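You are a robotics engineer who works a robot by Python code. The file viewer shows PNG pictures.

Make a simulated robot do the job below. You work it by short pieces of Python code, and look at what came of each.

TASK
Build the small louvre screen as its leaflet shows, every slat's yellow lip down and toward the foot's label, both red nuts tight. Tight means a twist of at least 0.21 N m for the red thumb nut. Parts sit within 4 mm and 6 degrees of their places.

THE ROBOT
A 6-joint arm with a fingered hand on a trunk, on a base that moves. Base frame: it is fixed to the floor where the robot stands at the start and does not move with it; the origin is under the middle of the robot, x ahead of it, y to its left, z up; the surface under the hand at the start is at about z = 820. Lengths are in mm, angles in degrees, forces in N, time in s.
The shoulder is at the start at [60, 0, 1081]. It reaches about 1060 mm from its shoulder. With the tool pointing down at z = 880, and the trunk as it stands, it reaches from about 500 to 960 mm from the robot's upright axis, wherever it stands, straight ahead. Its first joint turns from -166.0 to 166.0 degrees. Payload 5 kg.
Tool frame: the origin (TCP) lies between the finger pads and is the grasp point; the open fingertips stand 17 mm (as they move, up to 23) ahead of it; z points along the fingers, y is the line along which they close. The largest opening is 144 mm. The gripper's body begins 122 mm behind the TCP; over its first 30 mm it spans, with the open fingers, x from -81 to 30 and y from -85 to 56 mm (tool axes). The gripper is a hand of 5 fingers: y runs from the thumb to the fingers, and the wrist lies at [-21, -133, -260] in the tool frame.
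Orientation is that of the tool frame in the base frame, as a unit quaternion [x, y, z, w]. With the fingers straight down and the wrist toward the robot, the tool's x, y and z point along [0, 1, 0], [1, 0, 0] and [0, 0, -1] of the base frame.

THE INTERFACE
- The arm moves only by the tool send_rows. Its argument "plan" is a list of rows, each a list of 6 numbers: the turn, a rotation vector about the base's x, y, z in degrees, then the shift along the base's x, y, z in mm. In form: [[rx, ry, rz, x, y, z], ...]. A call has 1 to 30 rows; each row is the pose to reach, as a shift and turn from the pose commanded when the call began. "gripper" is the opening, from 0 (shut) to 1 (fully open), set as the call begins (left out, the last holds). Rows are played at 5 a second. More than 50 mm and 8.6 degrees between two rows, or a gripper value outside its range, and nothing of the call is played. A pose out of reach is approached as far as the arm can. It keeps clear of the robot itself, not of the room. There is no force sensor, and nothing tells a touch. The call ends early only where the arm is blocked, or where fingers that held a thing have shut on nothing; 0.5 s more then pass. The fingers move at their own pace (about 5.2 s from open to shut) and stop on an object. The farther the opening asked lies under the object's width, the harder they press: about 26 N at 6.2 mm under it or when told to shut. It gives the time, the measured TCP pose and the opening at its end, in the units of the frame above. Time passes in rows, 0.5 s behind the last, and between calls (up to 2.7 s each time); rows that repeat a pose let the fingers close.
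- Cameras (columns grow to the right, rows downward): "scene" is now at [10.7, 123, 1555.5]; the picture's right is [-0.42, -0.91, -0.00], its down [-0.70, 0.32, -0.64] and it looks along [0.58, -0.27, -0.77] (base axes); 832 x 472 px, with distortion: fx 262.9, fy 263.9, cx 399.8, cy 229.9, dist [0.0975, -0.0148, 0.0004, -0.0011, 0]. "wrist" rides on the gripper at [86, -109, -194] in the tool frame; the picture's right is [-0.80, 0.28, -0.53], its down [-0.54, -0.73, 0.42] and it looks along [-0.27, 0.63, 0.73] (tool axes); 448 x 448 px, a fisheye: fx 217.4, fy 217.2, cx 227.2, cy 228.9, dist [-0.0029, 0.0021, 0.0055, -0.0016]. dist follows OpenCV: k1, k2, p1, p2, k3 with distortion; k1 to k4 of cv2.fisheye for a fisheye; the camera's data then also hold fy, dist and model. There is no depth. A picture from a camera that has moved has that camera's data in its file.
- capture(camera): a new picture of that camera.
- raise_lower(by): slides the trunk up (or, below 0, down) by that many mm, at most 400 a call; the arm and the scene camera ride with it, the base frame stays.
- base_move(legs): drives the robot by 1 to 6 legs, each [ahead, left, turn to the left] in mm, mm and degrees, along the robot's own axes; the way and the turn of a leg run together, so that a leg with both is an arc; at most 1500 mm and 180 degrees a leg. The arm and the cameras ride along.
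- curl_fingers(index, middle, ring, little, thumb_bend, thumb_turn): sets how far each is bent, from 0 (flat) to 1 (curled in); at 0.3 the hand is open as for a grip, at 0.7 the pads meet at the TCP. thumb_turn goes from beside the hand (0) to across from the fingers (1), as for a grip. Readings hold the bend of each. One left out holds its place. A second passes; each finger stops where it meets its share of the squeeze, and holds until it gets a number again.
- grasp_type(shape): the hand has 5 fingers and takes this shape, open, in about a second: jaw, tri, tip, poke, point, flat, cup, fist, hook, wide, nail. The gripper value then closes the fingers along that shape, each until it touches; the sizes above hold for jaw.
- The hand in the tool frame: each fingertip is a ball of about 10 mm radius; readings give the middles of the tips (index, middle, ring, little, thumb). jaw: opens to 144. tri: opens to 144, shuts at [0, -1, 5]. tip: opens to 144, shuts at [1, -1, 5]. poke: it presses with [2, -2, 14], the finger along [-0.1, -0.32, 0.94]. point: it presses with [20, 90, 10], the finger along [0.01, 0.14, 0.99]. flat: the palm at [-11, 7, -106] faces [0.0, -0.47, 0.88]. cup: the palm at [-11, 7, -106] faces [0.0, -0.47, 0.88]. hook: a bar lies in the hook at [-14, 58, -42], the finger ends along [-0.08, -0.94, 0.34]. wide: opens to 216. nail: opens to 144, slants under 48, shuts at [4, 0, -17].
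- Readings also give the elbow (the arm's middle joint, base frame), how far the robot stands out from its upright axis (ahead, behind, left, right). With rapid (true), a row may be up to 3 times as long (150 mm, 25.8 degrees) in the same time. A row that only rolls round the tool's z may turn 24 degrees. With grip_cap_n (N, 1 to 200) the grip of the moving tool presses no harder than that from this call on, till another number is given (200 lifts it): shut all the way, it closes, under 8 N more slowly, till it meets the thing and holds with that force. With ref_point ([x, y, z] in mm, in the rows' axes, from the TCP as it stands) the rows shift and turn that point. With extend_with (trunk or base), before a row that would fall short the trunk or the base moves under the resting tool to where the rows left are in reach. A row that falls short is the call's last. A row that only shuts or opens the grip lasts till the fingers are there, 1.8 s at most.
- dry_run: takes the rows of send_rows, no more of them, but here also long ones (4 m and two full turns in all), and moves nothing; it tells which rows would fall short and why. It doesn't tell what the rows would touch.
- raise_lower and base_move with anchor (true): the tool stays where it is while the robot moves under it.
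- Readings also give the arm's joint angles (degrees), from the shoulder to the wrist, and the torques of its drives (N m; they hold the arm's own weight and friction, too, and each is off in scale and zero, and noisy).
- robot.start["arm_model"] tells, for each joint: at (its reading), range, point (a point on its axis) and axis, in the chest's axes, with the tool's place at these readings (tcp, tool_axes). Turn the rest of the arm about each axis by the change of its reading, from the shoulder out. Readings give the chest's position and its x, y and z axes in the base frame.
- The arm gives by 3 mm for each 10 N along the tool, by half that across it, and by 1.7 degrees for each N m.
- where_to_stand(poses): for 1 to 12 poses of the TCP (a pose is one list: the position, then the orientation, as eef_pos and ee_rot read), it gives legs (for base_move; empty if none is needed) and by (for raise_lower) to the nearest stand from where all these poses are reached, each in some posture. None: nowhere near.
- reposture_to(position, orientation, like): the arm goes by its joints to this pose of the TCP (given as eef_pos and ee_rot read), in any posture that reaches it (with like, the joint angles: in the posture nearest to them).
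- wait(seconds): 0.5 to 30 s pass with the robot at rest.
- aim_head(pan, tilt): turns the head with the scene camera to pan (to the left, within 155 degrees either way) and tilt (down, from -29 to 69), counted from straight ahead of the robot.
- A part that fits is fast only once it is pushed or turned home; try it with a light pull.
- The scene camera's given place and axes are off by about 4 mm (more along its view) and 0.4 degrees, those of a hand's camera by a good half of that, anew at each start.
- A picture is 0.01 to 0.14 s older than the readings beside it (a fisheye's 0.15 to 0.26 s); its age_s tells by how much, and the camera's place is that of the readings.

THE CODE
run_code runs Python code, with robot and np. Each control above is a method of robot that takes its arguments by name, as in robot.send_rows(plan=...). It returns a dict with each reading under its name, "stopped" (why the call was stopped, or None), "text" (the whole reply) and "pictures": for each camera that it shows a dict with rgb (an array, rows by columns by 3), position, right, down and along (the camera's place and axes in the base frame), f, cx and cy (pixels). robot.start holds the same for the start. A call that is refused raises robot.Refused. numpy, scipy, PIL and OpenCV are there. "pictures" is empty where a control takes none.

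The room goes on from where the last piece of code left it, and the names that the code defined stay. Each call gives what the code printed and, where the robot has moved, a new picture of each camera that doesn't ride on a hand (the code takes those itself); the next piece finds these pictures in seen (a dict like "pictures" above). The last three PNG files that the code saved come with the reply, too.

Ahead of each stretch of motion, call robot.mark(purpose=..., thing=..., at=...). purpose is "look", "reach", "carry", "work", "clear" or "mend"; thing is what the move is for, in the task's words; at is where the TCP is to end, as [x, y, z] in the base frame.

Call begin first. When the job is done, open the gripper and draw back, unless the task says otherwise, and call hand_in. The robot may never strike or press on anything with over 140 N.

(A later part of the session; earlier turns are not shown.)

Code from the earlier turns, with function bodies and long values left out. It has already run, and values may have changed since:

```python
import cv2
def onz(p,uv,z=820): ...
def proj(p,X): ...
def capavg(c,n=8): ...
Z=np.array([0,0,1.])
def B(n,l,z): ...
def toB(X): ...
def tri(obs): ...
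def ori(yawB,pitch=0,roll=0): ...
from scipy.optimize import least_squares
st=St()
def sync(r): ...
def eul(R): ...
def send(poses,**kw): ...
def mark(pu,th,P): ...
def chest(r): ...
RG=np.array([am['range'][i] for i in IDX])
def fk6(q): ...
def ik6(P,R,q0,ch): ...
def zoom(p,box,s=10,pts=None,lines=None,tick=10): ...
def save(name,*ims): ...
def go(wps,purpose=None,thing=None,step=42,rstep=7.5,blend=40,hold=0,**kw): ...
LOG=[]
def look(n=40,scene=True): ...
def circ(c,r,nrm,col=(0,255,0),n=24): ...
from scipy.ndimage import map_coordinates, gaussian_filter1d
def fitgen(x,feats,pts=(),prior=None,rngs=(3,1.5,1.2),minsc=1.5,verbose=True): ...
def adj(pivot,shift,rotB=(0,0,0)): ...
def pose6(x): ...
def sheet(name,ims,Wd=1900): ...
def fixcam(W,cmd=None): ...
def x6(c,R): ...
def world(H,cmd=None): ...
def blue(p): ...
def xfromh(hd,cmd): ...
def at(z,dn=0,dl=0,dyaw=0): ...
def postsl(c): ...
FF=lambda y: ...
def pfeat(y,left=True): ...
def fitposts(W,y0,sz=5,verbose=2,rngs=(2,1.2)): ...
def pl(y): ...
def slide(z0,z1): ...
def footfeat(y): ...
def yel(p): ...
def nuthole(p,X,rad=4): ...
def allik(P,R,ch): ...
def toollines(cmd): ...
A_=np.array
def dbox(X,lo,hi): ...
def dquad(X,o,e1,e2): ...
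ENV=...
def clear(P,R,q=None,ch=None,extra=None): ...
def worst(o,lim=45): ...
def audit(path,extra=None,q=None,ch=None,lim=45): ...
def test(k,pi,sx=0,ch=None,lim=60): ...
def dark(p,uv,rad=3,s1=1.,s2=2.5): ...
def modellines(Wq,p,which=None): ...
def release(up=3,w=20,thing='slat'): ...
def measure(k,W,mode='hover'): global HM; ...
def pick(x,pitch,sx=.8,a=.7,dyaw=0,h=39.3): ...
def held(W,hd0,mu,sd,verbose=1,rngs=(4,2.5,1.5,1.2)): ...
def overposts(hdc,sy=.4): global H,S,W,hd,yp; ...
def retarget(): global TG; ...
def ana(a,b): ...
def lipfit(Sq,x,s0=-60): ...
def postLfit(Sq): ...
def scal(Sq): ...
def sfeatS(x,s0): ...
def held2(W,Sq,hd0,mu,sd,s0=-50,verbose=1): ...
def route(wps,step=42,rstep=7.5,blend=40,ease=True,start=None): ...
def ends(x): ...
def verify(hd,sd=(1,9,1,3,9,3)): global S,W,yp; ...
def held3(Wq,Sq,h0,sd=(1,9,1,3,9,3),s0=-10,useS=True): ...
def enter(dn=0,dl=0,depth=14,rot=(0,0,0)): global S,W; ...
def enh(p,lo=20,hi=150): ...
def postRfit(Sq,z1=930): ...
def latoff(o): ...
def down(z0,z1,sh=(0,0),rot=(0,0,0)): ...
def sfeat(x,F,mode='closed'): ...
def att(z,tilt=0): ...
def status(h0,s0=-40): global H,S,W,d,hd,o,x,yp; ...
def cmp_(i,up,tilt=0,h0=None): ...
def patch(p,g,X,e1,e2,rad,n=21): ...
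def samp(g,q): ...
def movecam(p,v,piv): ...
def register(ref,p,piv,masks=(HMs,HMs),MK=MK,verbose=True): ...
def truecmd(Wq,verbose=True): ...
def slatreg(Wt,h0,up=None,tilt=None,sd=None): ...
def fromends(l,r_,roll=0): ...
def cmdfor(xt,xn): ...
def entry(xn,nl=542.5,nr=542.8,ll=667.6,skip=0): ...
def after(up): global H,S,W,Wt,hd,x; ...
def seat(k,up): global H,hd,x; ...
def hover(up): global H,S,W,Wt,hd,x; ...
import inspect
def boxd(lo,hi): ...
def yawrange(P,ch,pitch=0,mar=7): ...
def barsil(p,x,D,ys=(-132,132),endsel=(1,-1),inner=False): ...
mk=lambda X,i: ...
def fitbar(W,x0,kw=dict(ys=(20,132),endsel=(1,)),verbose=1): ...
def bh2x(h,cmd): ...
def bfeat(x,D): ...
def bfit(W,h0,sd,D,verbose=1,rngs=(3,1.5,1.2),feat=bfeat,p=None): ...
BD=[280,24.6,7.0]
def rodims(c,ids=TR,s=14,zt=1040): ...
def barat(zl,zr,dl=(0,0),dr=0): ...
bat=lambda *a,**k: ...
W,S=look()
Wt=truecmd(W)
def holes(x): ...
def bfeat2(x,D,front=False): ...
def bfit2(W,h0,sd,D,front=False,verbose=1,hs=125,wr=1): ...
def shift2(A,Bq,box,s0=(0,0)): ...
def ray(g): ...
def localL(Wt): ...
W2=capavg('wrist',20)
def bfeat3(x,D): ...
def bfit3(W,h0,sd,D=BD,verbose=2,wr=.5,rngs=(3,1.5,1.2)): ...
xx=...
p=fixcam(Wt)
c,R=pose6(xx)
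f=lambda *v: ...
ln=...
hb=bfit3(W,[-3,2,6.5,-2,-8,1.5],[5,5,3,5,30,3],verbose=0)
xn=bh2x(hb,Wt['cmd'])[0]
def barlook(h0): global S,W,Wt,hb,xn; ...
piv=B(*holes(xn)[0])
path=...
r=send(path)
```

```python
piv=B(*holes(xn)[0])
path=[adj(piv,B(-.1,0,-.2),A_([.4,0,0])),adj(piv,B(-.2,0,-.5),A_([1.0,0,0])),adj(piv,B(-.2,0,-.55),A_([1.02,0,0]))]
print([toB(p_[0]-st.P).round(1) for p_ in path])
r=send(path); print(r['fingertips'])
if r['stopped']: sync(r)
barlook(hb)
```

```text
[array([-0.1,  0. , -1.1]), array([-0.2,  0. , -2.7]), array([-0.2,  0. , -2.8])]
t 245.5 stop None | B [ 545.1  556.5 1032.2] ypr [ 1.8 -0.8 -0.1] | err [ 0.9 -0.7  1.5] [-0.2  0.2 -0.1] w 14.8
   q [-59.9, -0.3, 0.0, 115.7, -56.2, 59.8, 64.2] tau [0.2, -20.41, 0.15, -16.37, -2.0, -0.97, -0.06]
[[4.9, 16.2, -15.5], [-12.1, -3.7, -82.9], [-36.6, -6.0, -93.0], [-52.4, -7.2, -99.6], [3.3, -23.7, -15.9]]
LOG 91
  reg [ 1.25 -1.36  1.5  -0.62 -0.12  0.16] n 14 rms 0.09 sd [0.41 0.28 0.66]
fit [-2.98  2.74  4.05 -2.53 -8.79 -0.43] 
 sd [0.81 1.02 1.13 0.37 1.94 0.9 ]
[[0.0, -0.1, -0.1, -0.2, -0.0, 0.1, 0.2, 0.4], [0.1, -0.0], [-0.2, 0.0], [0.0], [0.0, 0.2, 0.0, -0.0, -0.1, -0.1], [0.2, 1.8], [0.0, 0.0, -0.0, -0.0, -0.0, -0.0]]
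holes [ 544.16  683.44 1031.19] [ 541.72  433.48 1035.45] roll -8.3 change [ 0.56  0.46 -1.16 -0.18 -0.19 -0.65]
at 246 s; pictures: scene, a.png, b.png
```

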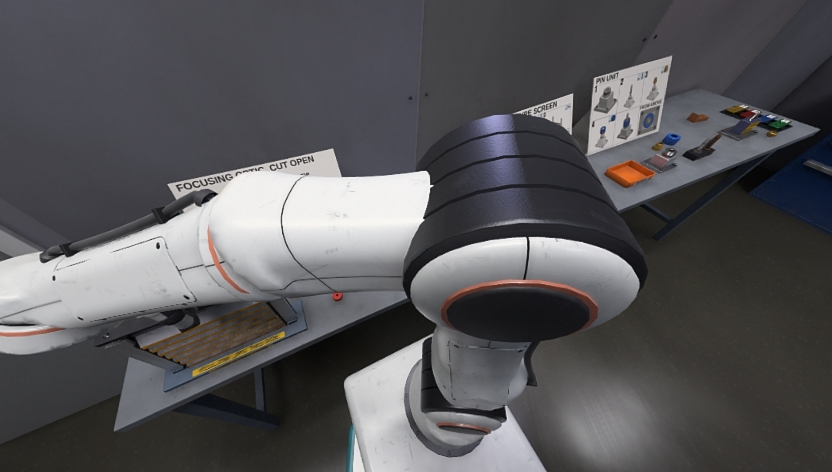

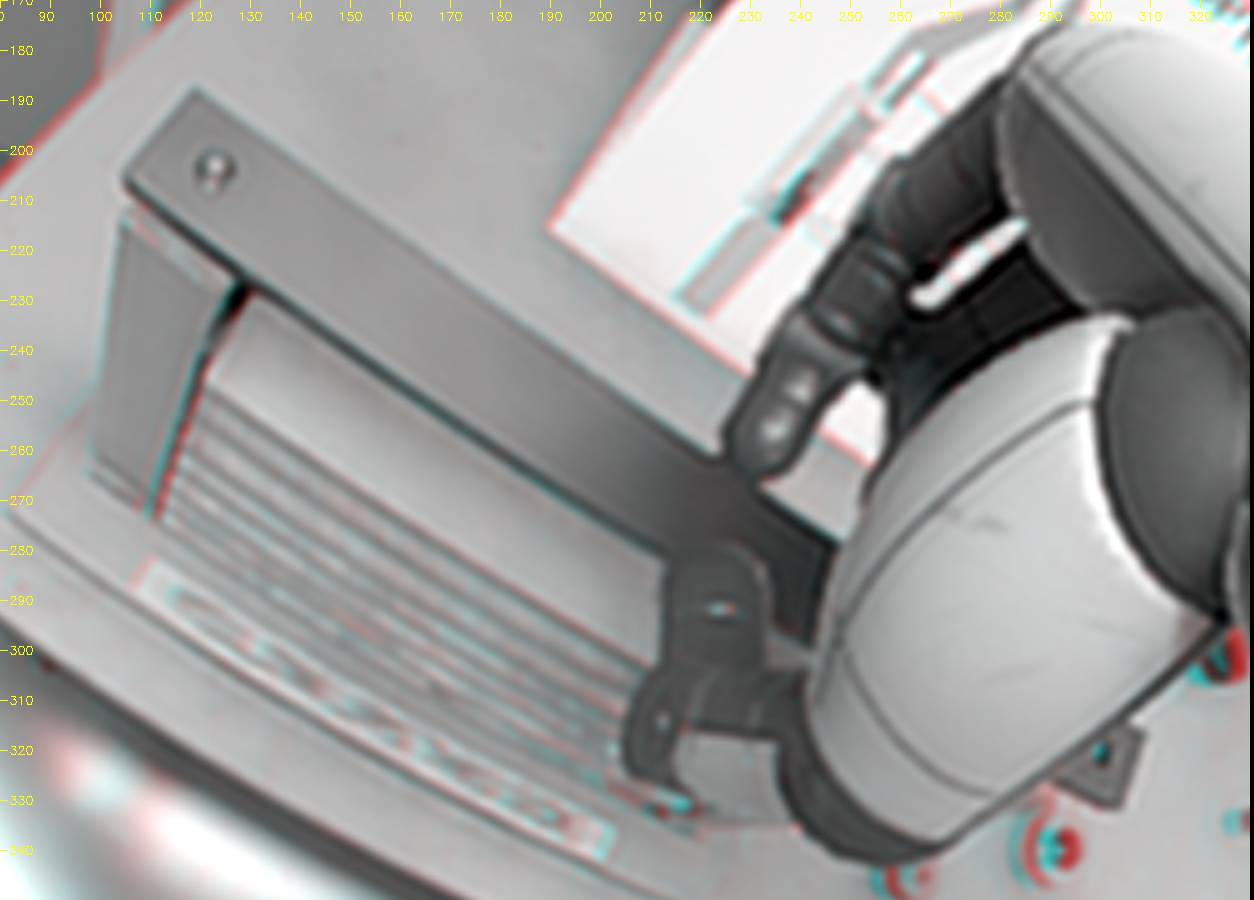

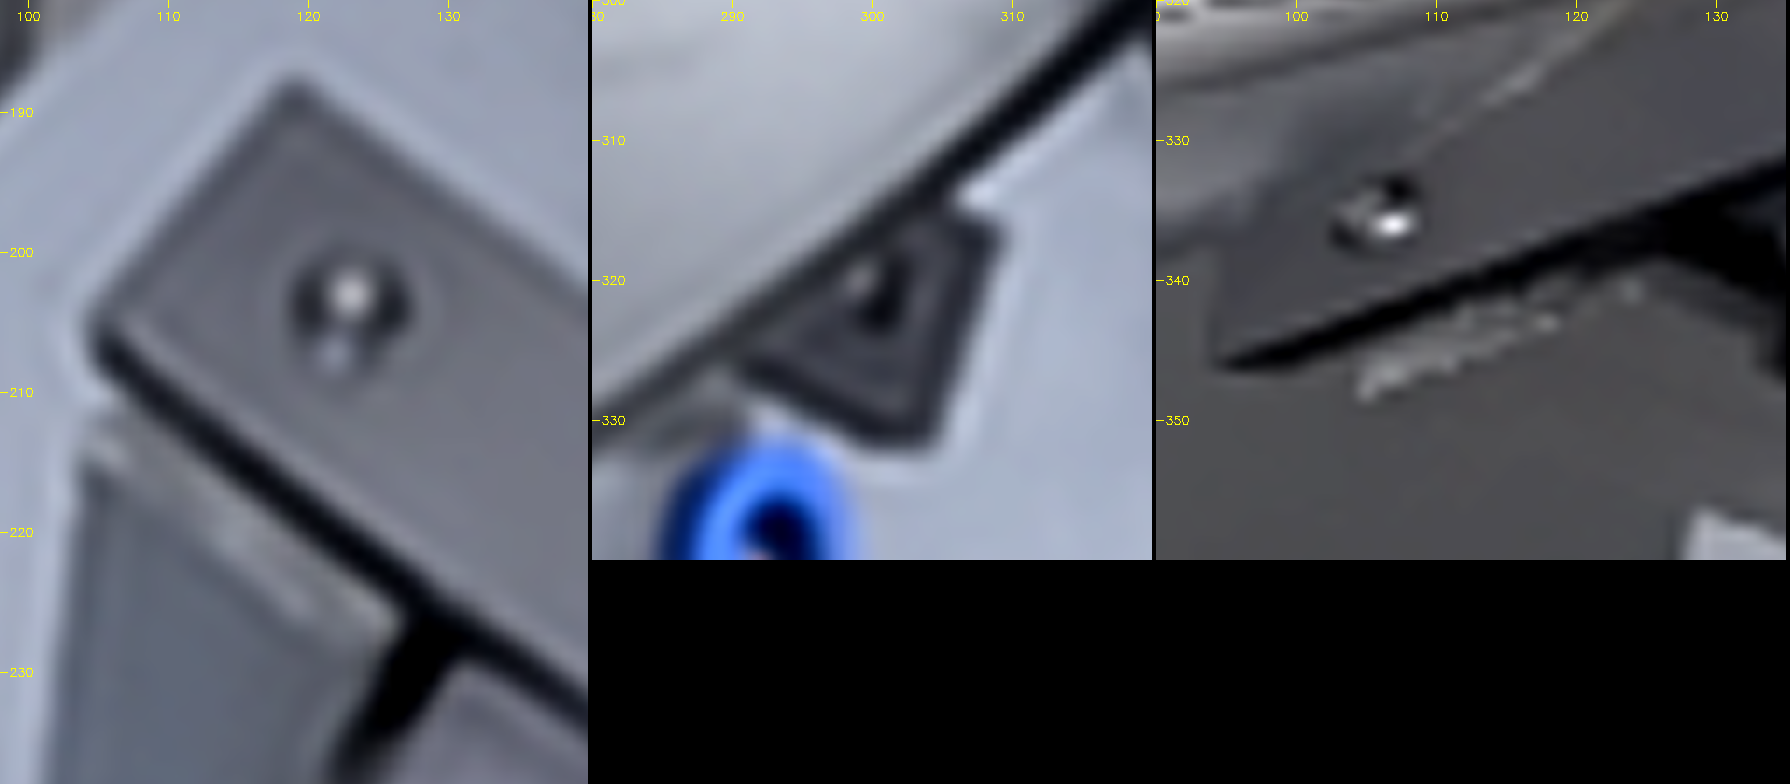

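```python
piv=B(*xn[:3])+3.5*Z
path=[adj(piv,B(-.3,0,-1.5),A_([.1,2,0])),adj(piv,B(-.5,0,-5),A_([.3,4.5,.1])),adj(piv,B(-.6,0,-9.5),A_([.5,6.5,.2])),adj(piv,B(-.6,0,-13),A_([.6,7.5,.2])),adj(piv,B(-.6,0,-14),A_([.6,7.6,.2])),adj(piv,B(-.6,0,-14.05),A_([.6,7.6,.2]))]
print(eul(path[-1][1]),x6(*world(bh2x(hb,W['cmd'])[1],path[-1])))
assert abs(x6(*world(bh2x(hb,W['cmd'])[1],path[-1]))[4])<3
mark('carry','top bar',path[-1][0]); r=send(path); print(r['fingertips'])
if r['stopped']: sync(r)
barlook(hb)
```

```text
[ 2.14 -8.18  0.96] [ 540.44  559.86 1018.02   -0.51   -0.57    0.17]
t 246.8 stop None | B [ 544.6  557.5 1017. ] ypr [ 2.  -8.1  0.8] | err [1.7 0.2 0.5] [-0.1 -0.1 -0.1] w 15.8
   q [-55.8, 1.9, 0.0, 113.2, -45.5, 58.6, 54.8] tau [0.27, -21.3, 0.22, -14.65, -1.72, -0.51, -0.18]
[[4.2, 17.4, -16.2], [-12.1, -3.7, -82.9], [-36.6, -6.0, -93.0], [-52.4, -7.2, -99.6], [3.2, -22.4, -17.2]]
LOG 92
  reg [ 1.7  -0.78 -0.3  -0.08 -0.15  0.16] n 8 rms 0.10 sd [0.9  0.41 1.54]
fit [-2.62  2.93  4.06 -2.62 -6.71 -1.64] 
 sd [0.8  1.06 1.15 0.37 1.7  0.9 ]
[[0.1, -0.1, -0.1, -0.1, -0.1, 0.0, 0.1, 0.2], [0.1, -0.1], [-0.1, -0.1], [0.1], [0.1, 0.2, 0.0, -0.0, -0.1, -0.1], [1.3, 1.0], [0.0, 0.0, 0.0, -0.0, 0.0, -0.0]]
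holes [ 543.23  684.18 1015.18] [ 541.52  434.24 1020.17] roll 1.4 change [ 0.36  0.19  0.01 -0.09  2.08 -1.22]
at 247 s; pictures: scene, a.png, b.png
```

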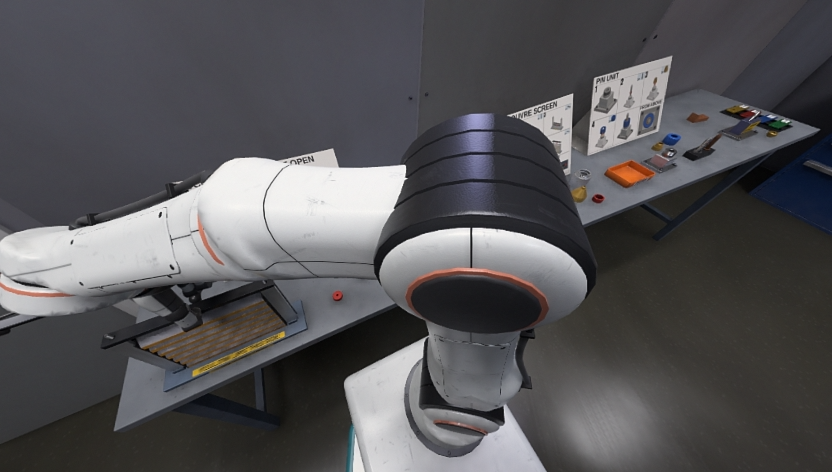

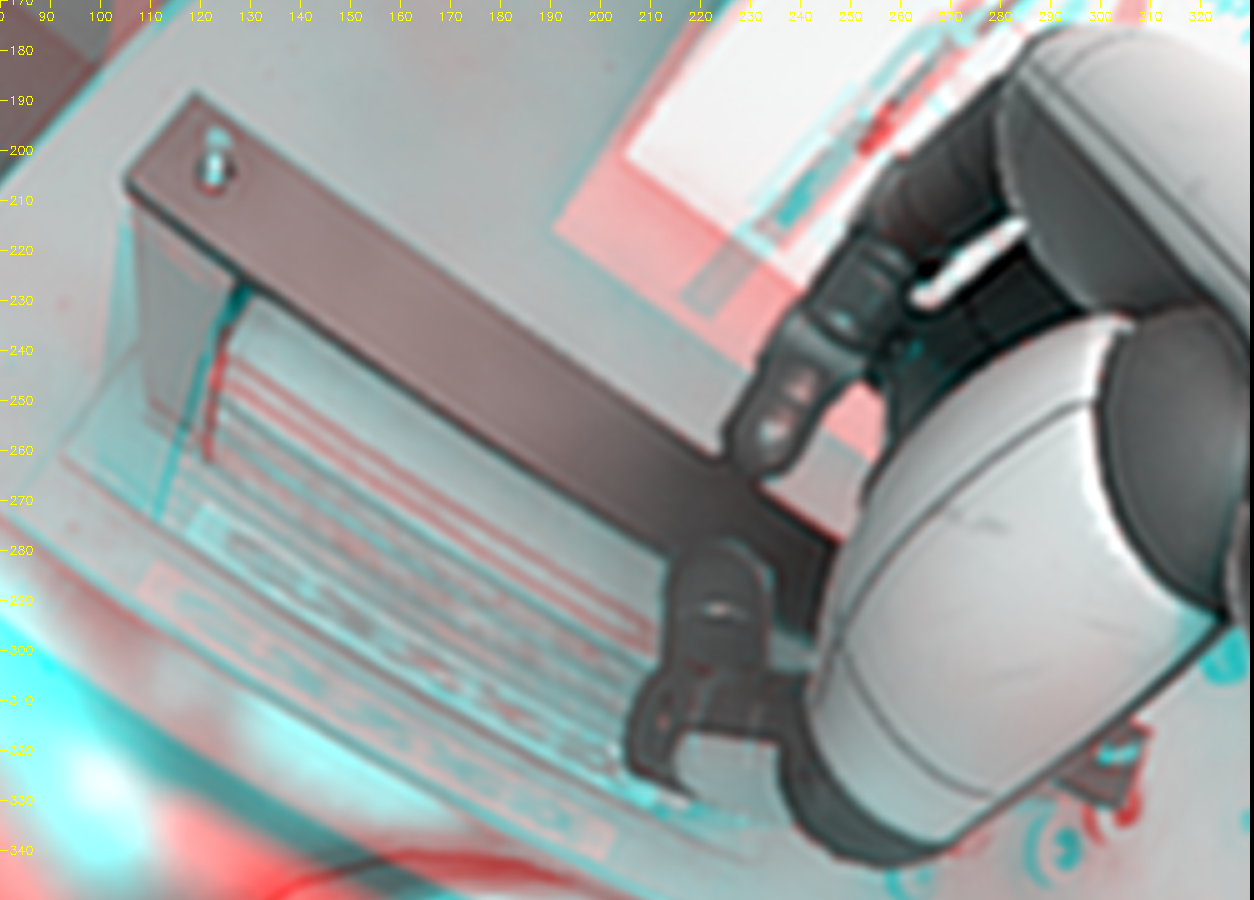

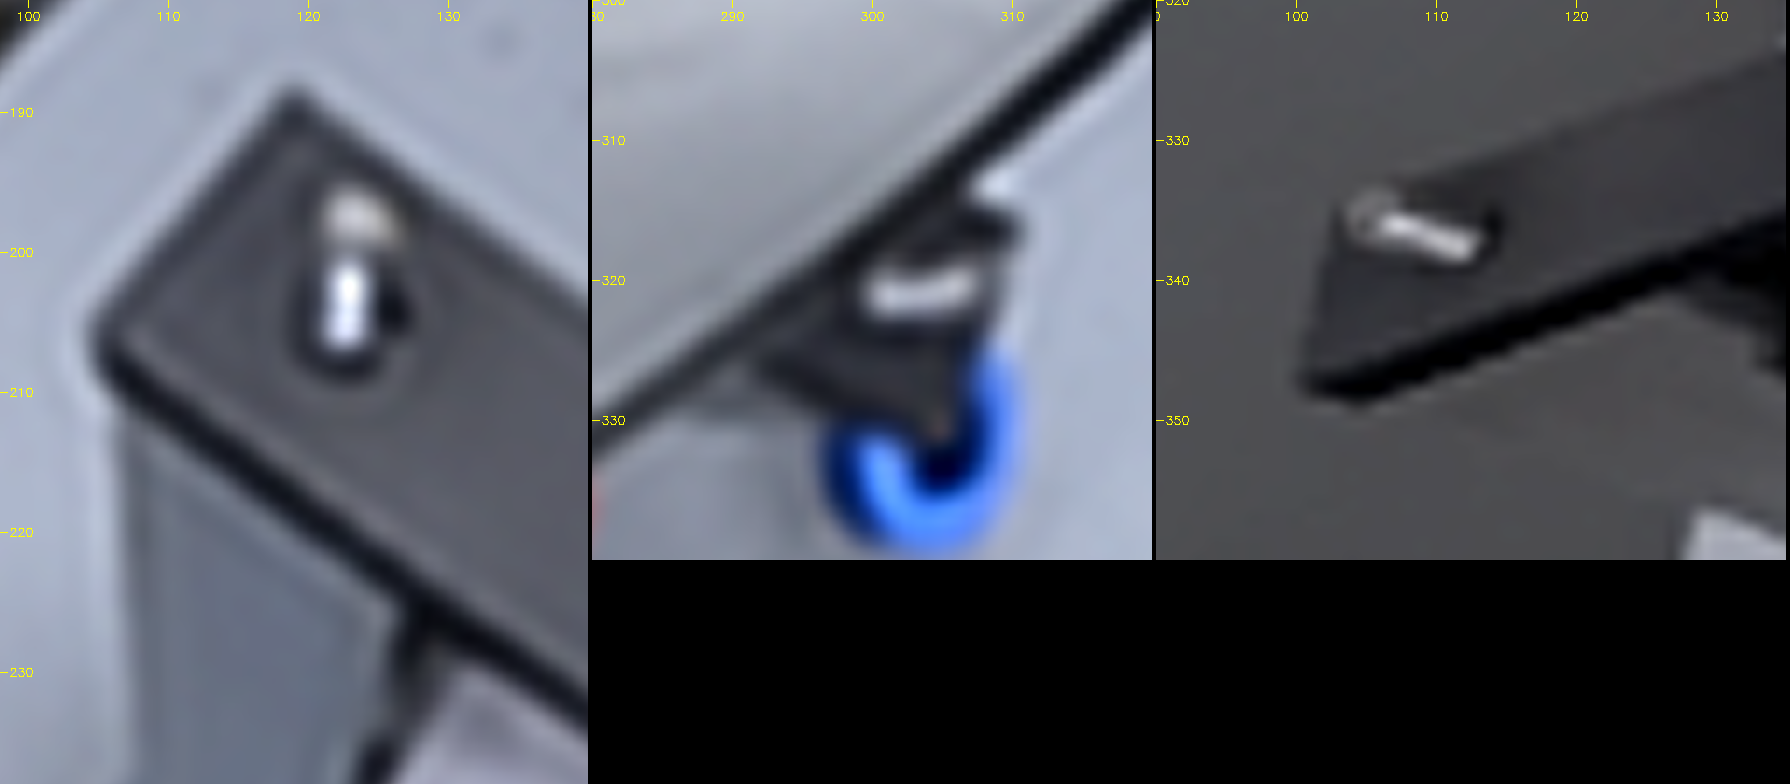

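```python
ims=[]
for nm,c0 in (('n1',B(553,309,830)),('n2',B(650,-229,830))):
    L_=[]
    for i,(w_,s_) in enumerate(LOG):
        if 'cmd' not in w_: continue
        p=fixcam(w_); d=c0-p['position']
        if d@p['along']<.2*np.linalg.norm(d): continue
        uv=proj(p,c0)[0]
        if not(12<uv[0]<436 and 12<uv[1]<436): continue
        a=p['rgb'][int(uv[1])-12:int(uv[1])+13,int(uv[0])-12:int(uv[0])+13].astype(float); red=(a[...,0]>1.6*a[...,1]+10).sum()
        if red>40: L_.append((i,round(np.linalg.norm(d)),round(np.degrees(np.arcsin(-d[2]/np.linalg.norm(d)))),int(red),uv))
    print(nm,[l_[:4] for l_ in L_])
    for l_ in sorted(L_,key=lambda t:-t[3])[:5]+sorted(L_,key=lambda t:t[2])[:1]:
        uv=l_[4]; im=zoom(enh(LOG[l_[0]][0],0,200),(uv[0]-18,uv[1]-18,uv[0]+18,uv[1]+18),8); cv2.putText(im,str(l_[:3]),(30,270),0,.6,(255,255,255),1); ims.append(im)
sheet('a.png',ims,1800)
```

```text
n1 [(4, 677, 68, 60), (5, 630, 67, 75), (6, 609, 66, 81), (7, 437, 56, 148), (10, 755, 50, 47), (11, 755, 50, 43), (12, 739, 49, 49), (13, 605, 37, 66), (18, 567, 50, 84), (19, 545, 48, 91), (20, 535, 47, 98), (21, 423, 30, 140), (22, 322, 56, 294), (23, 289, 51, 364), (24, 572, 50, 85), (25, 553, 48, 90), (26, 553, 48, 89), (27, 550, 48, 86), (28, 539, 47, 93), (29, 540, 49, 98), (30, 552, 48, 85), (31, 546, 49, 87), (32, 536, 48, 93), (33, 536, 48, 92), (34, 536, 48, 98), (35, 534, 48, 93), (36, 521, 47, 102), (37, 431, 34, 141), (38, 418, 39, 140), (39, 392, 34, 159), (40, 570, 50, 83), (41, 542, 48, 92), (42, 532, 47, 93), (43, 452, 36, 127), (49, 563, 50, 86), (50, 539, 47, 93), (51, 529, 46, 92), (52, 464, 38, 120), (53, 565, 50, 82), (56, 569, 50, 85), (57, 545, 47, 87), (58, 535, 46, 94), (59, 486, 40, 112), (60, 424, 38, 164), (61, 403, 33, 177), (62, 565, 50, 84),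 (63, 542, 48, 89), (64, 540, 48, 93), (65, 536, 47, 95), (66, 496, 43, 113), (67, 568, 50, 86), (68, 477, 66, 134), (71, 568, 50, 83), (72, 544, 48, 89), (73, 543, 48, 87), (74, 519, 45, 101), (87, 537, 47, 54), (88, 539, 47, 61), (89, 535, 48, 61), (90, 532, 48, 69), (91, 529, 48, 79)]
n2 [(0, 502, 56, 93), (8, 475, 59, 41), (14, 332, 53, 269), (15, 297, 47, 315), (16, 296, 48, 327), (17, 331, 54, 266), (69, 322, 56, 273), (70, 288, 51, 332), (84, 280, 47, 388)]
at 247 s; pictures: a.png
```

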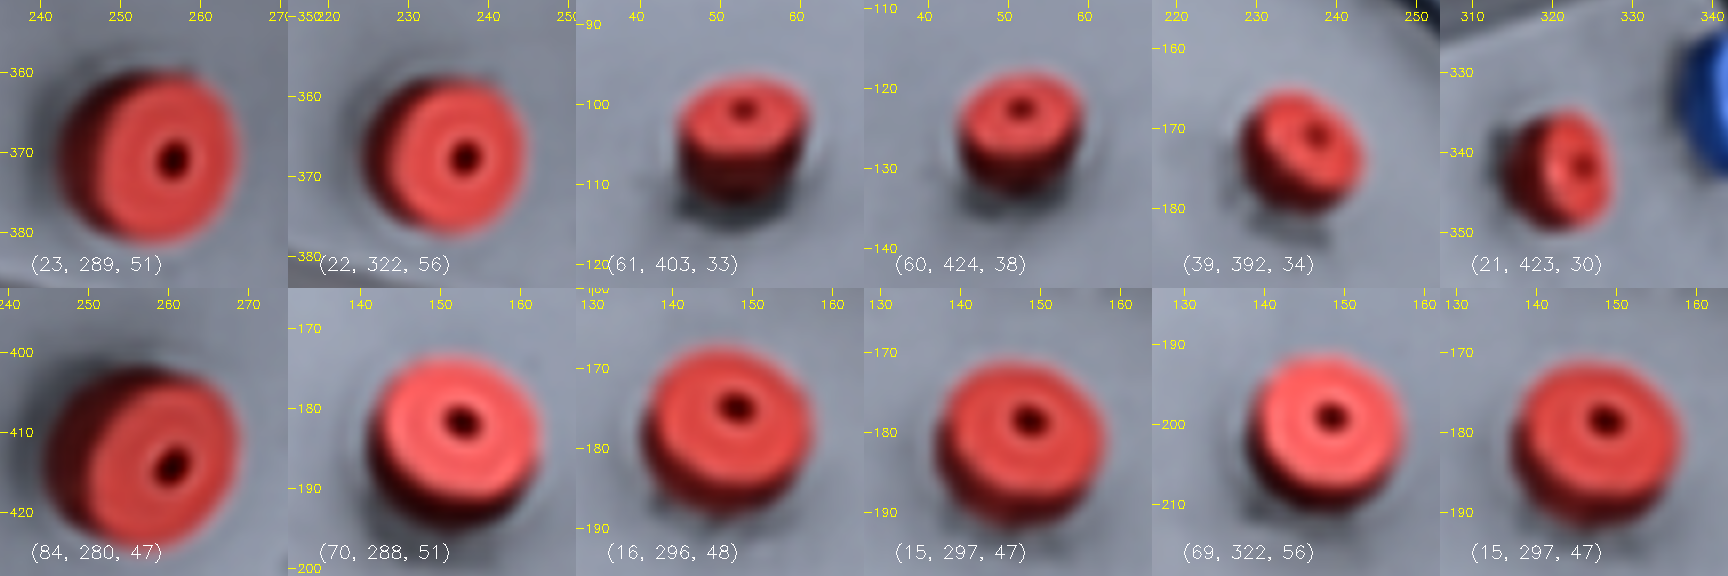

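```python
def redmap(p):
    a=p['rgbf']; return (a[...,0]-a[...,2])/(a[...,0]+a[...,2]+12)
def outline(p,uv,rmax=20,n=36,ch='b'):
    # edge of a red thing: where the blue channel climbs
    g=p['rgb'].astype(float)[...,1:].mean(2) if ch=='b' else -redmap(p)*100; o=[]
    rm=redmap(p)
    for t in np.linspace(0,2*np.pi,n,endpoint=False):
        s=np.arange(3,rmax,.1); q=uv+s[:,None]*[np.cos(t),np.sin(t)]
        pr=map_coordinates(rm,[q[:,1],q[:,0]],order=3); k=np.where(pr<.17)[0]
        if len(k) and k[0]>0:
            i=k[0]; o.append(q[i-1]+(q[i]-q[i-1])*(pr[i-1]-.17)/(pr[i-1]-pr[i]))
    return np.array(o)
TH=np.linspace(0,2*np.pi,72,endpoint=False); CIRC=np.c_[np.cos(TH),np.sin(TH),0*TH]
def sildist(p,c,prof,pts,R=np.eye(3)):
    q=np.vstack([proj(p,c+(CIRC*r_+z_*Z)@R.T) for r_,z_ in prof]); D=CIRC[:,:2]
    return (pts@D.T-(q@D.T).max(0)).max(1)
def hole(p,uv):
    q=dict(p); q['rgbf']=p['rgbf'][...,:1]; return dark(q,uv,2,.8,2)
for nm,c0,ids in (('n1',(553,309),(7,21,22,23,37,38,39,43,52,60,61,68)),('n2',(650,-229),(14,15,16,17,69,70,84))):
    Ps=[fixcam(LOG[i][0]) for i in ids]; Os=[]
    for p in Ps:
        uv=proj(p,B(*c0,831))[0]; o=outline(p,uv); o=outline(p,o.mean(0)); Os.append(o)
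    def F(v): 
        prof=[(v[2],v[3]),(v[2],v[4]-2),(v[2]-2,v[4])]
        return np.concatenate([sildist(p,B(v[0]+v[5+2*k],v[1]+v[6+2*k],820),prof,o) for k,(p,o) in enumerate(zip(Ps,Os))]+[v[5:]*.3])
    rr=least_squares(F,np.r_[c0,13.5,4,17,np.zeros(2*len(ids))],loss='soft_l1',f_scale=.3); print(nm,rr.x[:5],'rms',np.sqrt((rr.fun**2).mean()).round(2),rr.x[5:].reshape(-1,2).round(1).tolist())
    hs=[(p,hole(p,proj(p,B(rr.x[0]+rr.x[5+2*k],rr.x[1]+rr.x[6+2*k],820+rr.x[4]))[0])) for k,p in enumerate(Ps)]
    X_,e=tri(hs); print('  hole',toB(X_),np.round(e,1).tolist())
```

```text
n1 [551.22 309.09  13.36   5.81  17.62] rms 0.37 [[2.1, -0.1], [-6.5, 11.3], [0.6, -1.9], [-0.2, -1.1], [-1.0, 1.9], [3.8, 2.0], [2.3, -0.5], [-0.6, 1.6], [0.4, -0.6], [-1.9, -2.1], [-3.1, -0.0], [0.6, 0.0]]
  hole [551.42 309.57 836.69] [[-0.1, 0.6], [2.9, -2.0], [-1.2, 0.2], [-0.6, -0.3], [0.3, -0.3], [-1.7, -0.8], [-0.8, -1.0], [0.2, -0.2], [-0.4, 0.0], [-0.0, 1.3], [-1.4, 1.3], [-0.0, -0.0]]
n2 [ 649.35 -228.28   13.57    7.83   18.83] rms 0.23 [[1.2, -1.2], [-1.3, -1.6], [0.1, -0.3], [1.6, -0.9], [-1.0, 3.6], [1.0, 2.7], [-2.6, 0.9]]
  hole [ 649.07 -227.92  837.89] [[-1.2, 0.2], [-1.2, -1.3], [-0.6, -0.0], [-1.1, 0.4], [-2.0, -0.7], [-1.1, -1.8], [0.8, -1.6]]
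at 247 s; pictures: none, as the robot has not moved
```

```python
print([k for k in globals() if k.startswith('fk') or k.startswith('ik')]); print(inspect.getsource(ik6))
T=np.array([robot.capture(camera='wrist').get('joint torques',[np.nan]*7) for _ in range(12)]); print(T.mean(0),T.std(0))
def sweep(P,ch,y0=0):
    q0=[q for q in allik(P,ori(y0),ch) if q[4]>0][0]; o={y0:q0}
    for s in (1,-1):
        q=q0;y=y0
        while abs(y)<330:
            qn,e=ik6(P,ori(y+s*3),q,ch)
            if e>.5 or np.minimum(qn-RG[:,0],RG[:,1]-qn).min()<4: break
            q=qn;y+=s*3;o[y]=q
    ys=np.array(sorted(o)); return ys,np.array([o[y] for y in ys])
ch=chest(st.r); print(toB(ch[0]))
for nm,P in (('R',B(542,433,1045)),('L',B(542,683,1045))):
    ys,qs=sweep(P,ch); print(nm)
    for y,q in zip(ys[::8],qs[::8]): print(y,q.round())
```

```text
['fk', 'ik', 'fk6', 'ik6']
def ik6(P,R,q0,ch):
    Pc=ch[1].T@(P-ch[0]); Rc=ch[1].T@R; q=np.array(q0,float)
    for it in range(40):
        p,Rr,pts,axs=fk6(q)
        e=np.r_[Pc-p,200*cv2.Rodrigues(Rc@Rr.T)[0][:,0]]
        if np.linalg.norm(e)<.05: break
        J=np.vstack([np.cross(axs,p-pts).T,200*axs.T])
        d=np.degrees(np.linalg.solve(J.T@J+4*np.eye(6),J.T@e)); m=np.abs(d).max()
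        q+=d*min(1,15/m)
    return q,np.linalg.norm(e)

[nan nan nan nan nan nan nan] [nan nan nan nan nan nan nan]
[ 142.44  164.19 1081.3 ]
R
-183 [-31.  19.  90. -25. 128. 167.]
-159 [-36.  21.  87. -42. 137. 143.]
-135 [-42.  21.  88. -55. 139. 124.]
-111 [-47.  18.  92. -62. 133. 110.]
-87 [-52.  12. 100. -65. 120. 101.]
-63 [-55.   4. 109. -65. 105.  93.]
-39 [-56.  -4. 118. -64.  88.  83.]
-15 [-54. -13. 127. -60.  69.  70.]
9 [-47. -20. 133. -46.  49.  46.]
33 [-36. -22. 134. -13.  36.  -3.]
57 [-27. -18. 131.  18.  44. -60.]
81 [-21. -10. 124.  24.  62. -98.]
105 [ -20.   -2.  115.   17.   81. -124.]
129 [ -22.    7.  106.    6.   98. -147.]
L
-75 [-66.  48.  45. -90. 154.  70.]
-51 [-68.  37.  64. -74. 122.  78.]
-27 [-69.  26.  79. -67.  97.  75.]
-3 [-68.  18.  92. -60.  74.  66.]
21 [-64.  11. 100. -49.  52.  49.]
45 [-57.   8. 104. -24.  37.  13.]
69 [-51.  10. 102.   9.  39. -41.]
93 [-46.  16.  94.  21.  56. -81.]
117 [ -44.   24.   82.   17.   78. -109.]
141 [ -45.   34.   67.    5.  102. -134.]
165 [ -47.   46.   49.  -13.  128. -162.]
at 247 s; pictures: none, as the robot has not moved
```

```python
from scipy.interpolate import CubicSpline
def lagsim(P,ch,yaws,tau=.15,sw=None):
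    ys,qs=sw or sweep(P,ch); cs=CubicSpline(ys,qs)
    t=np.arange(0,(len(yaws)-1)*.2+.6,.01); y=np.interp(t,np.arange(len(yaws))*.2,yaws); qc=cs(y); q=qc[0].copy(); o=[]
    for i in range(len(t)):
        q+=(qc[i]-q)*.01/tau
        if i%10==0: p_,R_,_,_=fk6(q); o.append(np.r_[y[i],toB(ch[0]+ch[1]@p_-P)])
    return np.array(o)
P=B(542,433,1045); sw=sweep(P,ch)
for sp in (8.5,12,16,24):
    o=lagsim(P,ch,np.arange(135,-170,-sp),.15,sw); print(sp,[(int(a[0]),round(float(np.linalg.norm(a[1:])),1)) for a in o[::max(1,len(o)//14)]])
```

```text
8.5 [(135, 0.1), (113, 0.2), (92, 0.2), (71, 0.5), (50, 1.6), (28, 2.6), (7, 2.5), (-13, 1.0), (-35, 0.2), (-56, 0.4), (-77, 0.4), (-98, 0.3), (-120, 0.2), (-141, 0.2), (-162, 0.3), (-162, 0.0)]
12 [(135, 0.1), (111, 0.3), (87, 0.4), (63, 1.3), (39, 3.9), (15, 5.1), (-8, 3.2), (-33, 0.6), (-57, 0.7), (-81, 0.8), (-105, 0.6), (-129, 0.4), (-152, 0.5), (-165, 0.3)]
16 [(135, 0.1), (111, 0.4), (87, 0.7), (63, 1.8), (39, 5.8), (15, 8.1), (-9, 6.3), (-33, 1.9), (-56, 1.0), (-81, 1.3), (-105, 1.1), (-129, 0.8), (-153, 0.9), (-169, 0.8), (-169, 0.1)]
24 [(135, 0.1), (111, 0.4), (87, 1.0), (63, 2.8), (39, 9.4), (15, 14.6), (-8, 14.2), (-33, 7.3), (-57, 1.9), (-81, 2.3), (-105, 2.5), (-129, 1.9), (-152, 1.8), (-153, 0.8), (-153, 0.2), (-153, 0.1)]
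at 247 s; pictures: none, as the robot has not moved
```

```python
ENV['stack']=boxd([512,417,820],[556,699,1027])
mark('clear','top bar',B(548,545,1075))
r=send([(st.P+.5*Z,st.R)]*2,gripper=42/144); print(r['fingertips'])
r=go([(B(546,552,1050),ori(3,-6)),(B(548,535,1080),ori(10,-3))],None,None,30,7,15)
W,S=look(); Wbar=W; Sbar=S
N1=B(551.3,309.3,837.6); Rn=ori(90,1.5)
mark('reach','red nut',N1)
r=robot.grasp_type(shape='tri'); st.r=r
wps=[(B(552,400,1082),ori(50,0)),(B(552,305,1010),ori(80,1)),(B(552,305,930),Rn),(N1+34*Z,Rn)]
path=route(wps,40,7.5,36); audit([(st.P,st.R)]+path+[(N1,Rn)],lim=70)
save('b.png',zoom(S,(90,265,320,405),7)); save('a.png',zoom(W,(60,180,330,370),5))
```

```text
t 248.7 stop None | B [ 544.4  556.9 1016.8] ypr [ 2.2 -8.   0.8] | err [ 1.5 -0.4 -0.2] [-0.2 -0.2  0.1] w 41.2
   q [-55.8, 1.8, 0.0, 113.3, -45.5, 58.5, 54.9] tau [-0.72, -20.32, 0.17, -15.93, -1.28, -0.95, 0.0]
[[1.7, 32.3, -16.4], [-11.5, -4.4, -66.2], [-36.0, -9.9, -78.8], [-51.5, -10.4, -89.1], [2.3, -32.5, -16.3]]
rows 5 ik err 0.0 margin 33 maxstep 5 end q [-55.  -6. 114. -46.  59.  44.]
t 250.2 stop None | B [ 548.3  534.1 1080.2] ypr [ 9.9 -3.2 -0.3] | err [ 0.3 -0.9  0.2] [-0.3  0.1 -0.1] w 41.2
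   q [-54.9, -6.2, 0.0, 114.0, -46.6, 59.8, 43.9] tau [-0.83, -17.01, 0.14, -16.87, -1.34, -1.2, -0.1]
LOG 93
rows 17 ik 0.0 margin 12 end [  -1.   13.  135.   41.   57. -149.] {'postR': (36, 'fing', 0.44), 'rodR': (23, 'fing', 0.38), 'bench': (1, 'thumb', 0.98), 'stack': (27, 'fing', 0.42)}
at 251 s; pictures: scene, b.png, a.png
```

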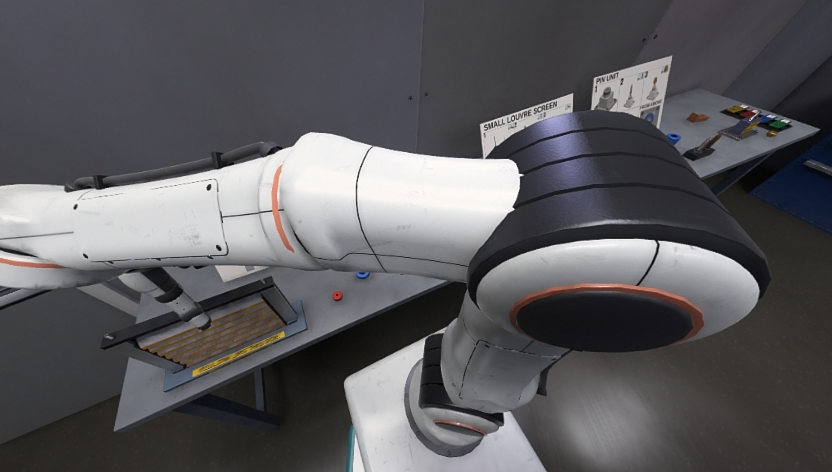

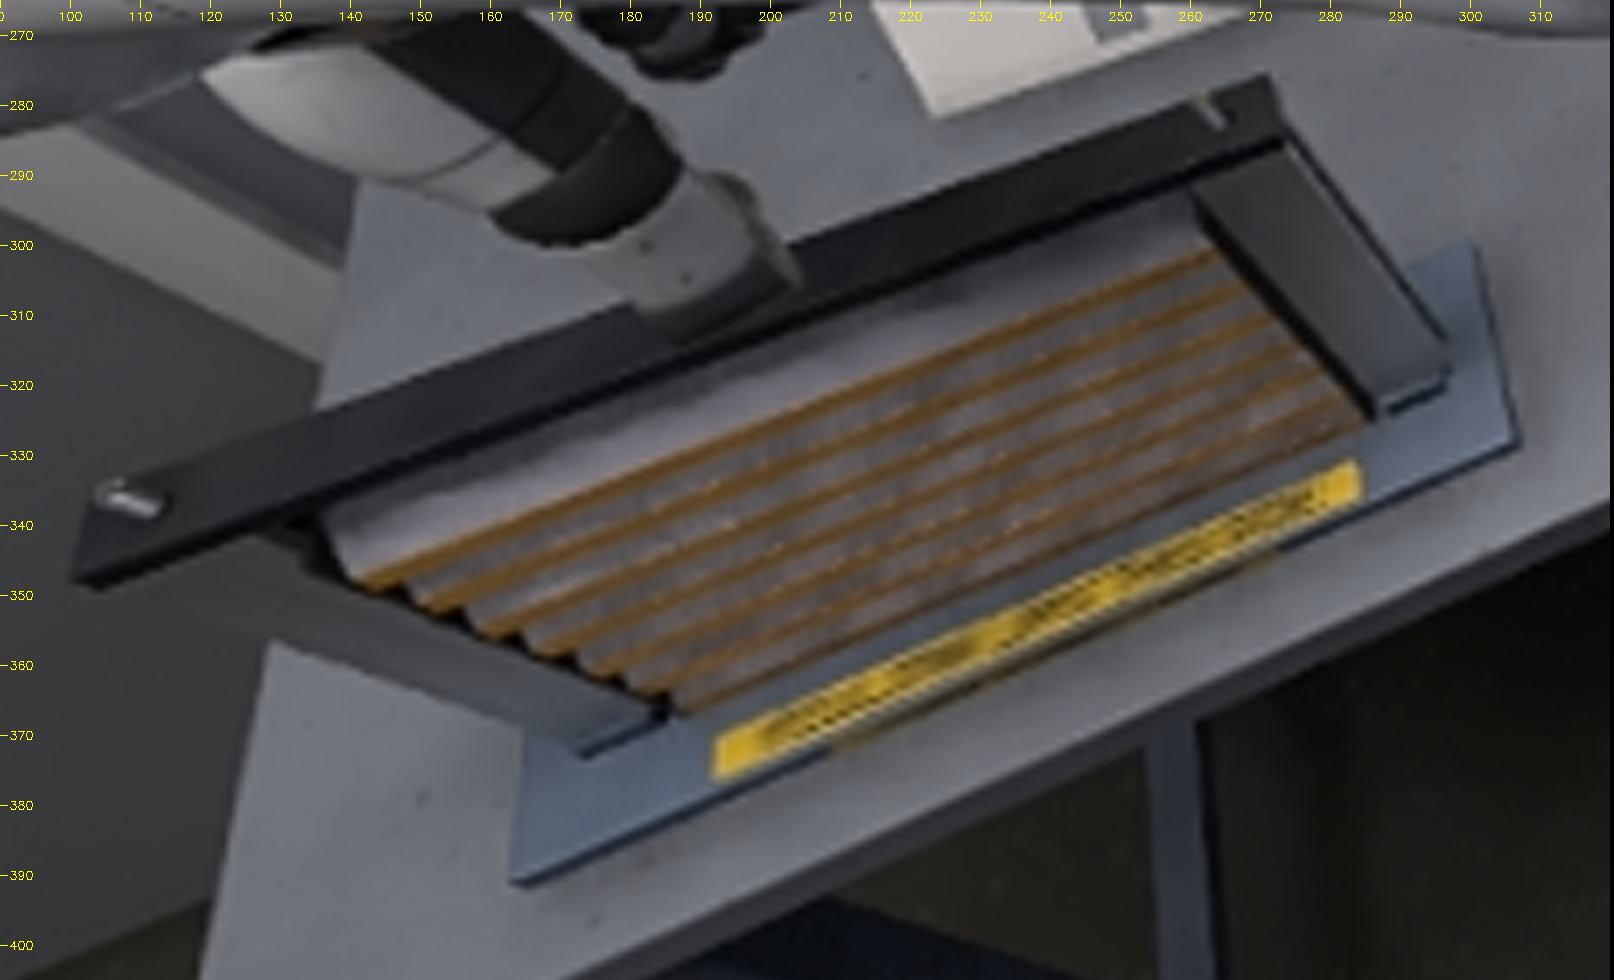

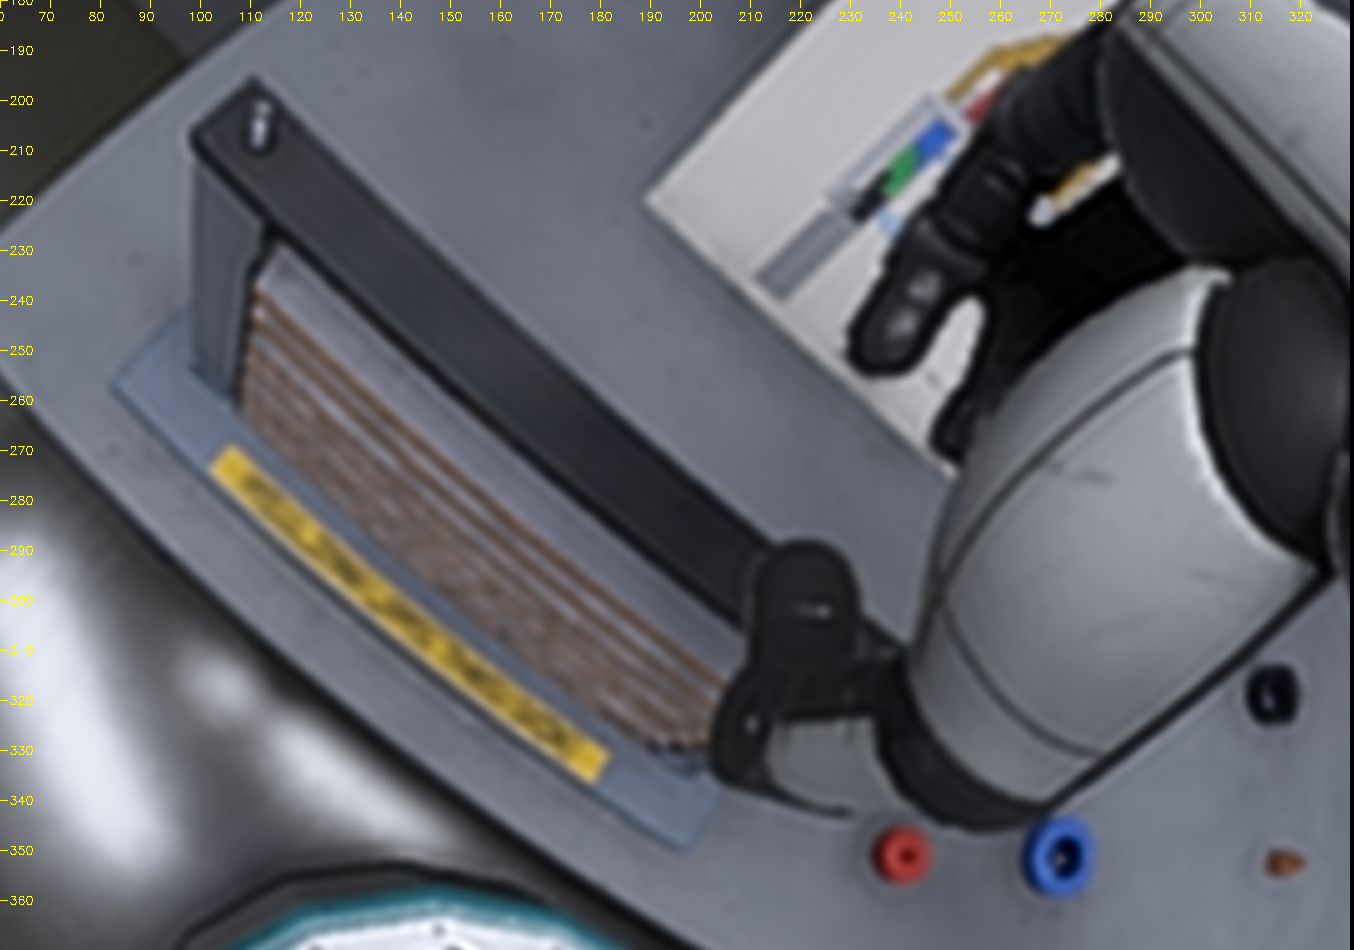

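```python
wps=[(B(552,370,1090),ori(52,0)),(B(552,285,1030),ori(78,1)),(B(552,298,930),Rn),(N1+32*Z,Rn)]
path=route(wps,38,7.5,36); audit([(st.P,st.R)]+path+[(N1,Rn)],lim=70)
r=go(wps,None,None,38,7.5,36,gripper=38/144,grip_cap_n=14); print(r['fingertips'])
W,S=look(); Wh1=W
PROF=[(13.4,6.3),(13.4,16),(11.4,18)]
def fitnut(W,c0,z=820,p=None,sel=None):
    p=p or fixcam(W); uv=proj(p,B(c0[0],c0[1],z+12))[0]; o=outline(p,uv); o=outline(p,o.mean(0))
    if sel: o=o[sel(o)]
    rr=least_squares(lambda v:sildist(p,B(v[0],v[1],z),PROF,o),np.array(c0[:2],float),loss='cauchy',f_scale=.4); print('nut',rr.x,'res',rr.fun.round(1).tolist())
    hh=toB(onz(p,hole(p,proj(p,B(*rr.x,z+18))[0]),z+17.6))[0]; print('   hole',hh)
    return rr.x
n1=fitnut(W,(551.3,309.3))
save('a.png',zoom(W,(0,0,448,448),2),zoom(W,(180,230,270,330),9))
```

```text
rows 18 ik 0.0 margin 12 end [  -1.   13.  135.   41.   57. -149.] {'postR': (47, 'fing', 0.9), 'rodR': (30, 'thumb', 0.19), 'bench': (1, 'thumb', 0.98), 'stack': (38, 'thumb', 0.0)}
rows 16 ik err 0.0 margin 13 maxstep 22 end q [  -1.    8.  134.   37.   60. -145.]
t 254.8 stop None | B [551.6 307.9 870.6] ypr [89.8  1.5 -0.1] | err [ 0.3 -1.4  1. ] [-0.  -0.1 -0.2] w 40.1
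   q [-0.7, 7.6, 0.0, 134.4, 36.6, 60.1, -144.5] tau [-0.59, -17.48, 0.35, -10.48, 1.64, 1.75, -0.08]
[[11.9, 28.8, 5.8], [-11.7, 28.9, 4.6], [-34.7, -10.2, -78.1], [-51.7, -11.2, -88.1], [-0.2, -30.8, 3.7]]
LOG 94
nut [553.1  311.03] res [0.5, 0.6, 0.6, 0.5, 0.6, 0.4, -0.5, -1.3, -1.6, -1.5, -0.8, 0.1, 0.4, 0.5, 0.4, 0.3, 0.2, 0.2, 0.1, -0.0, -0.1, -0.1, 0.0, 0.2, 0.5, 0.4, 0.2, -0.0, -0.1, -0.1, 0.0, 0.1, 0.1, 0.1, 0.2, 0.3]
   hole [552.46 309.89 837.6 ]
at 255 s; pictures: scene, a.png
```

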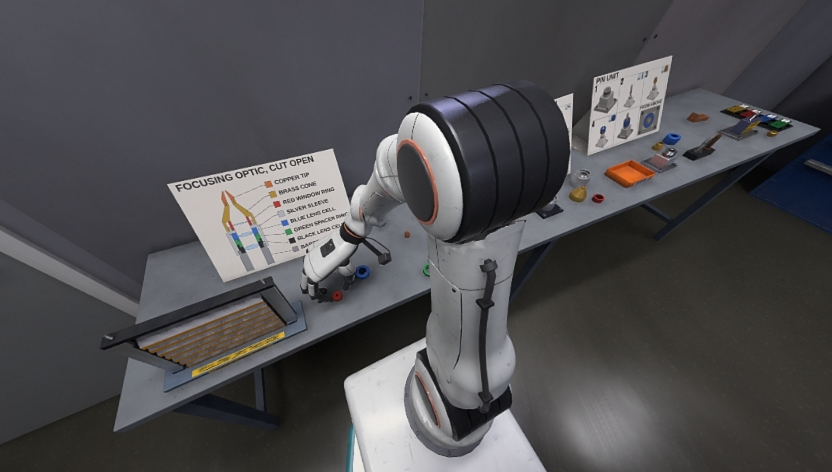

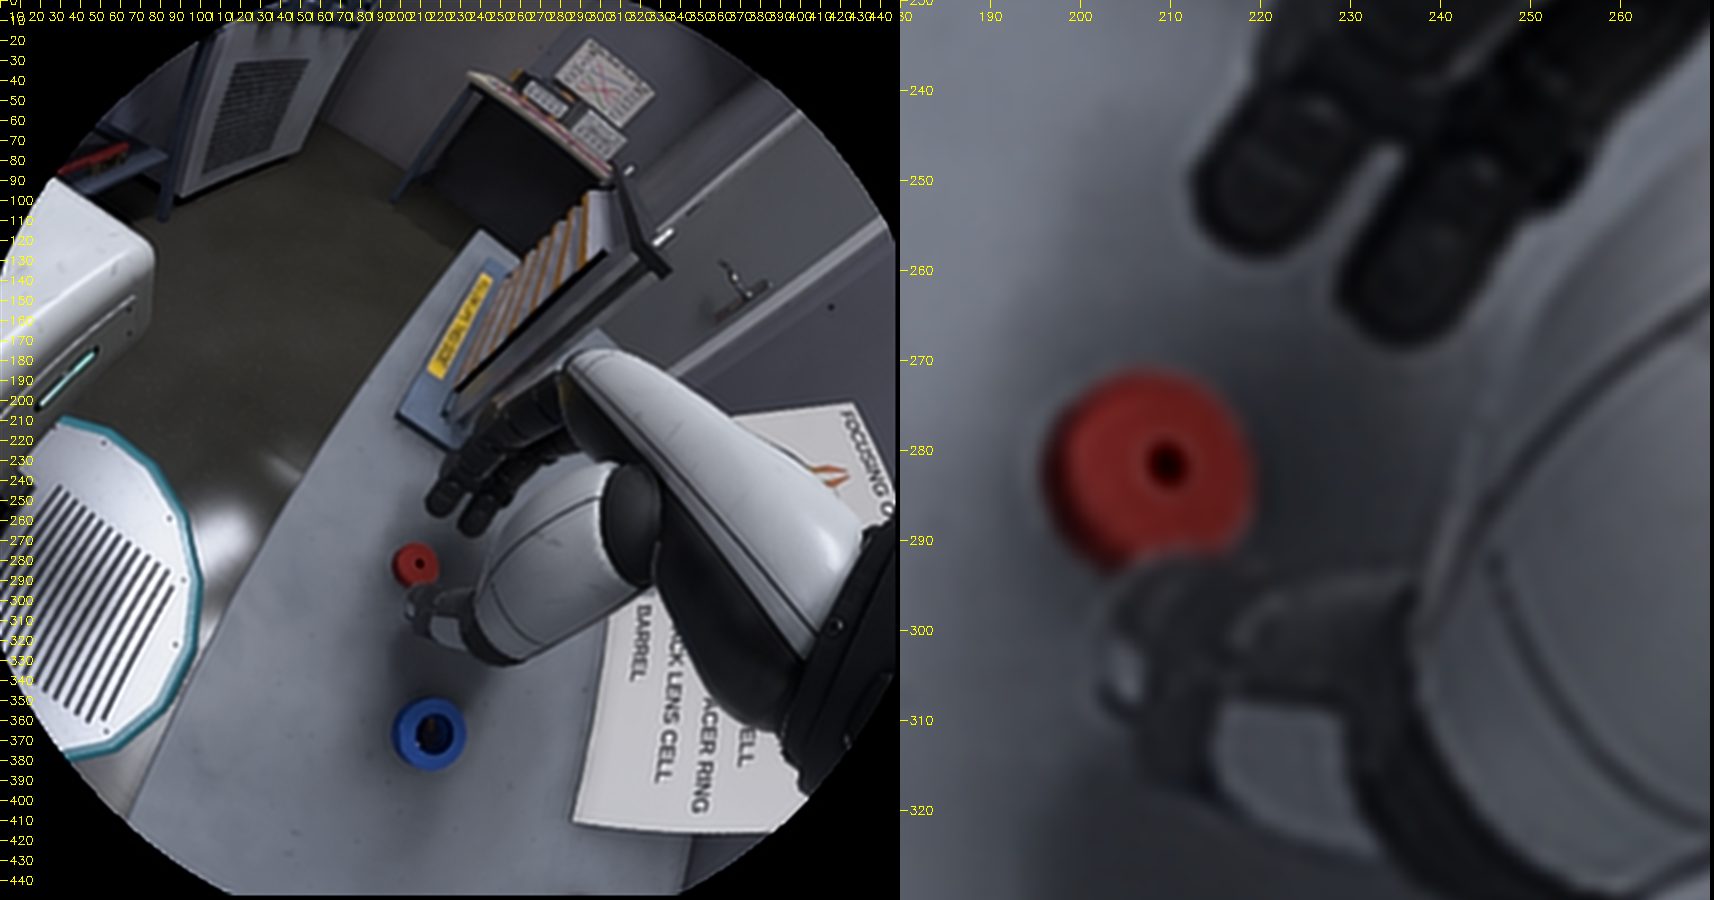

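```python
p=fixcam(W)
save('b.png',zoom(enh(p,10,200),(295,75,345,145),14,tick=5))
Pg=B(551.0,310.2,837.8)
r=go([(Pg,Rn)],'reach','red nut',step=14)
W,S=look(scene=False); Wg0=W
r=send([(Pg,Rn)]*2,gripper=0.0,grip_cap_n=14); print(r['fingertips'])
W,S=look(); Wg1=W
save('a.png',zoom(Wg0,(195,235,260,310),11),zoom(Wg1,(195,235,260,310),11))
save('c.png',zoom(enh(Wg0,10,200),(310,60,370,140),12,tick=5))
```

```text
rows 5 ik err 0.0 margin 12 maxstep 2 end q [  -1.   12.  135.   41.   57. -149.]
t 256.5 stop None | B [551.6 309.4 838.2] ypr [89.8  1.4 -0.2] | err [ 0.6 -0.8  0.4] [-0.1 -0.2 -0.2] w 40.1
   q [-0.9, 12.0, 0.0, 135.0, 41.4, 56.4, -148.6] tau [-0.97, -18.31, 0.07, -9.38, 1.31, 1.79, 0.02]
LOG 95
t 258.4 stop None | B [551.3 309.6 838. ] ypr [89.7  1.5 -0.3] | err [ 0.3 -0.6  0.2] [ 0.  -0.3 -0.3] w 19.2
   q [-0.9, 12.0, 0.0, 135.0, 41.4, 56.4, -148.6] tau [-0.48, -17.93, 0.36, -9.36, 1.34, 1.79, -0.1]
[[11.9, 17.0, 4.9], [-13.0, 17.8, 4.3], [-35.2, -8.5, -87.7], [-52.3, -8.7, -96.6], [0.2, -22.2, 3.9]]
LOG 96
at 258 s; pictures: scene, b.png, a.png, c.png
```

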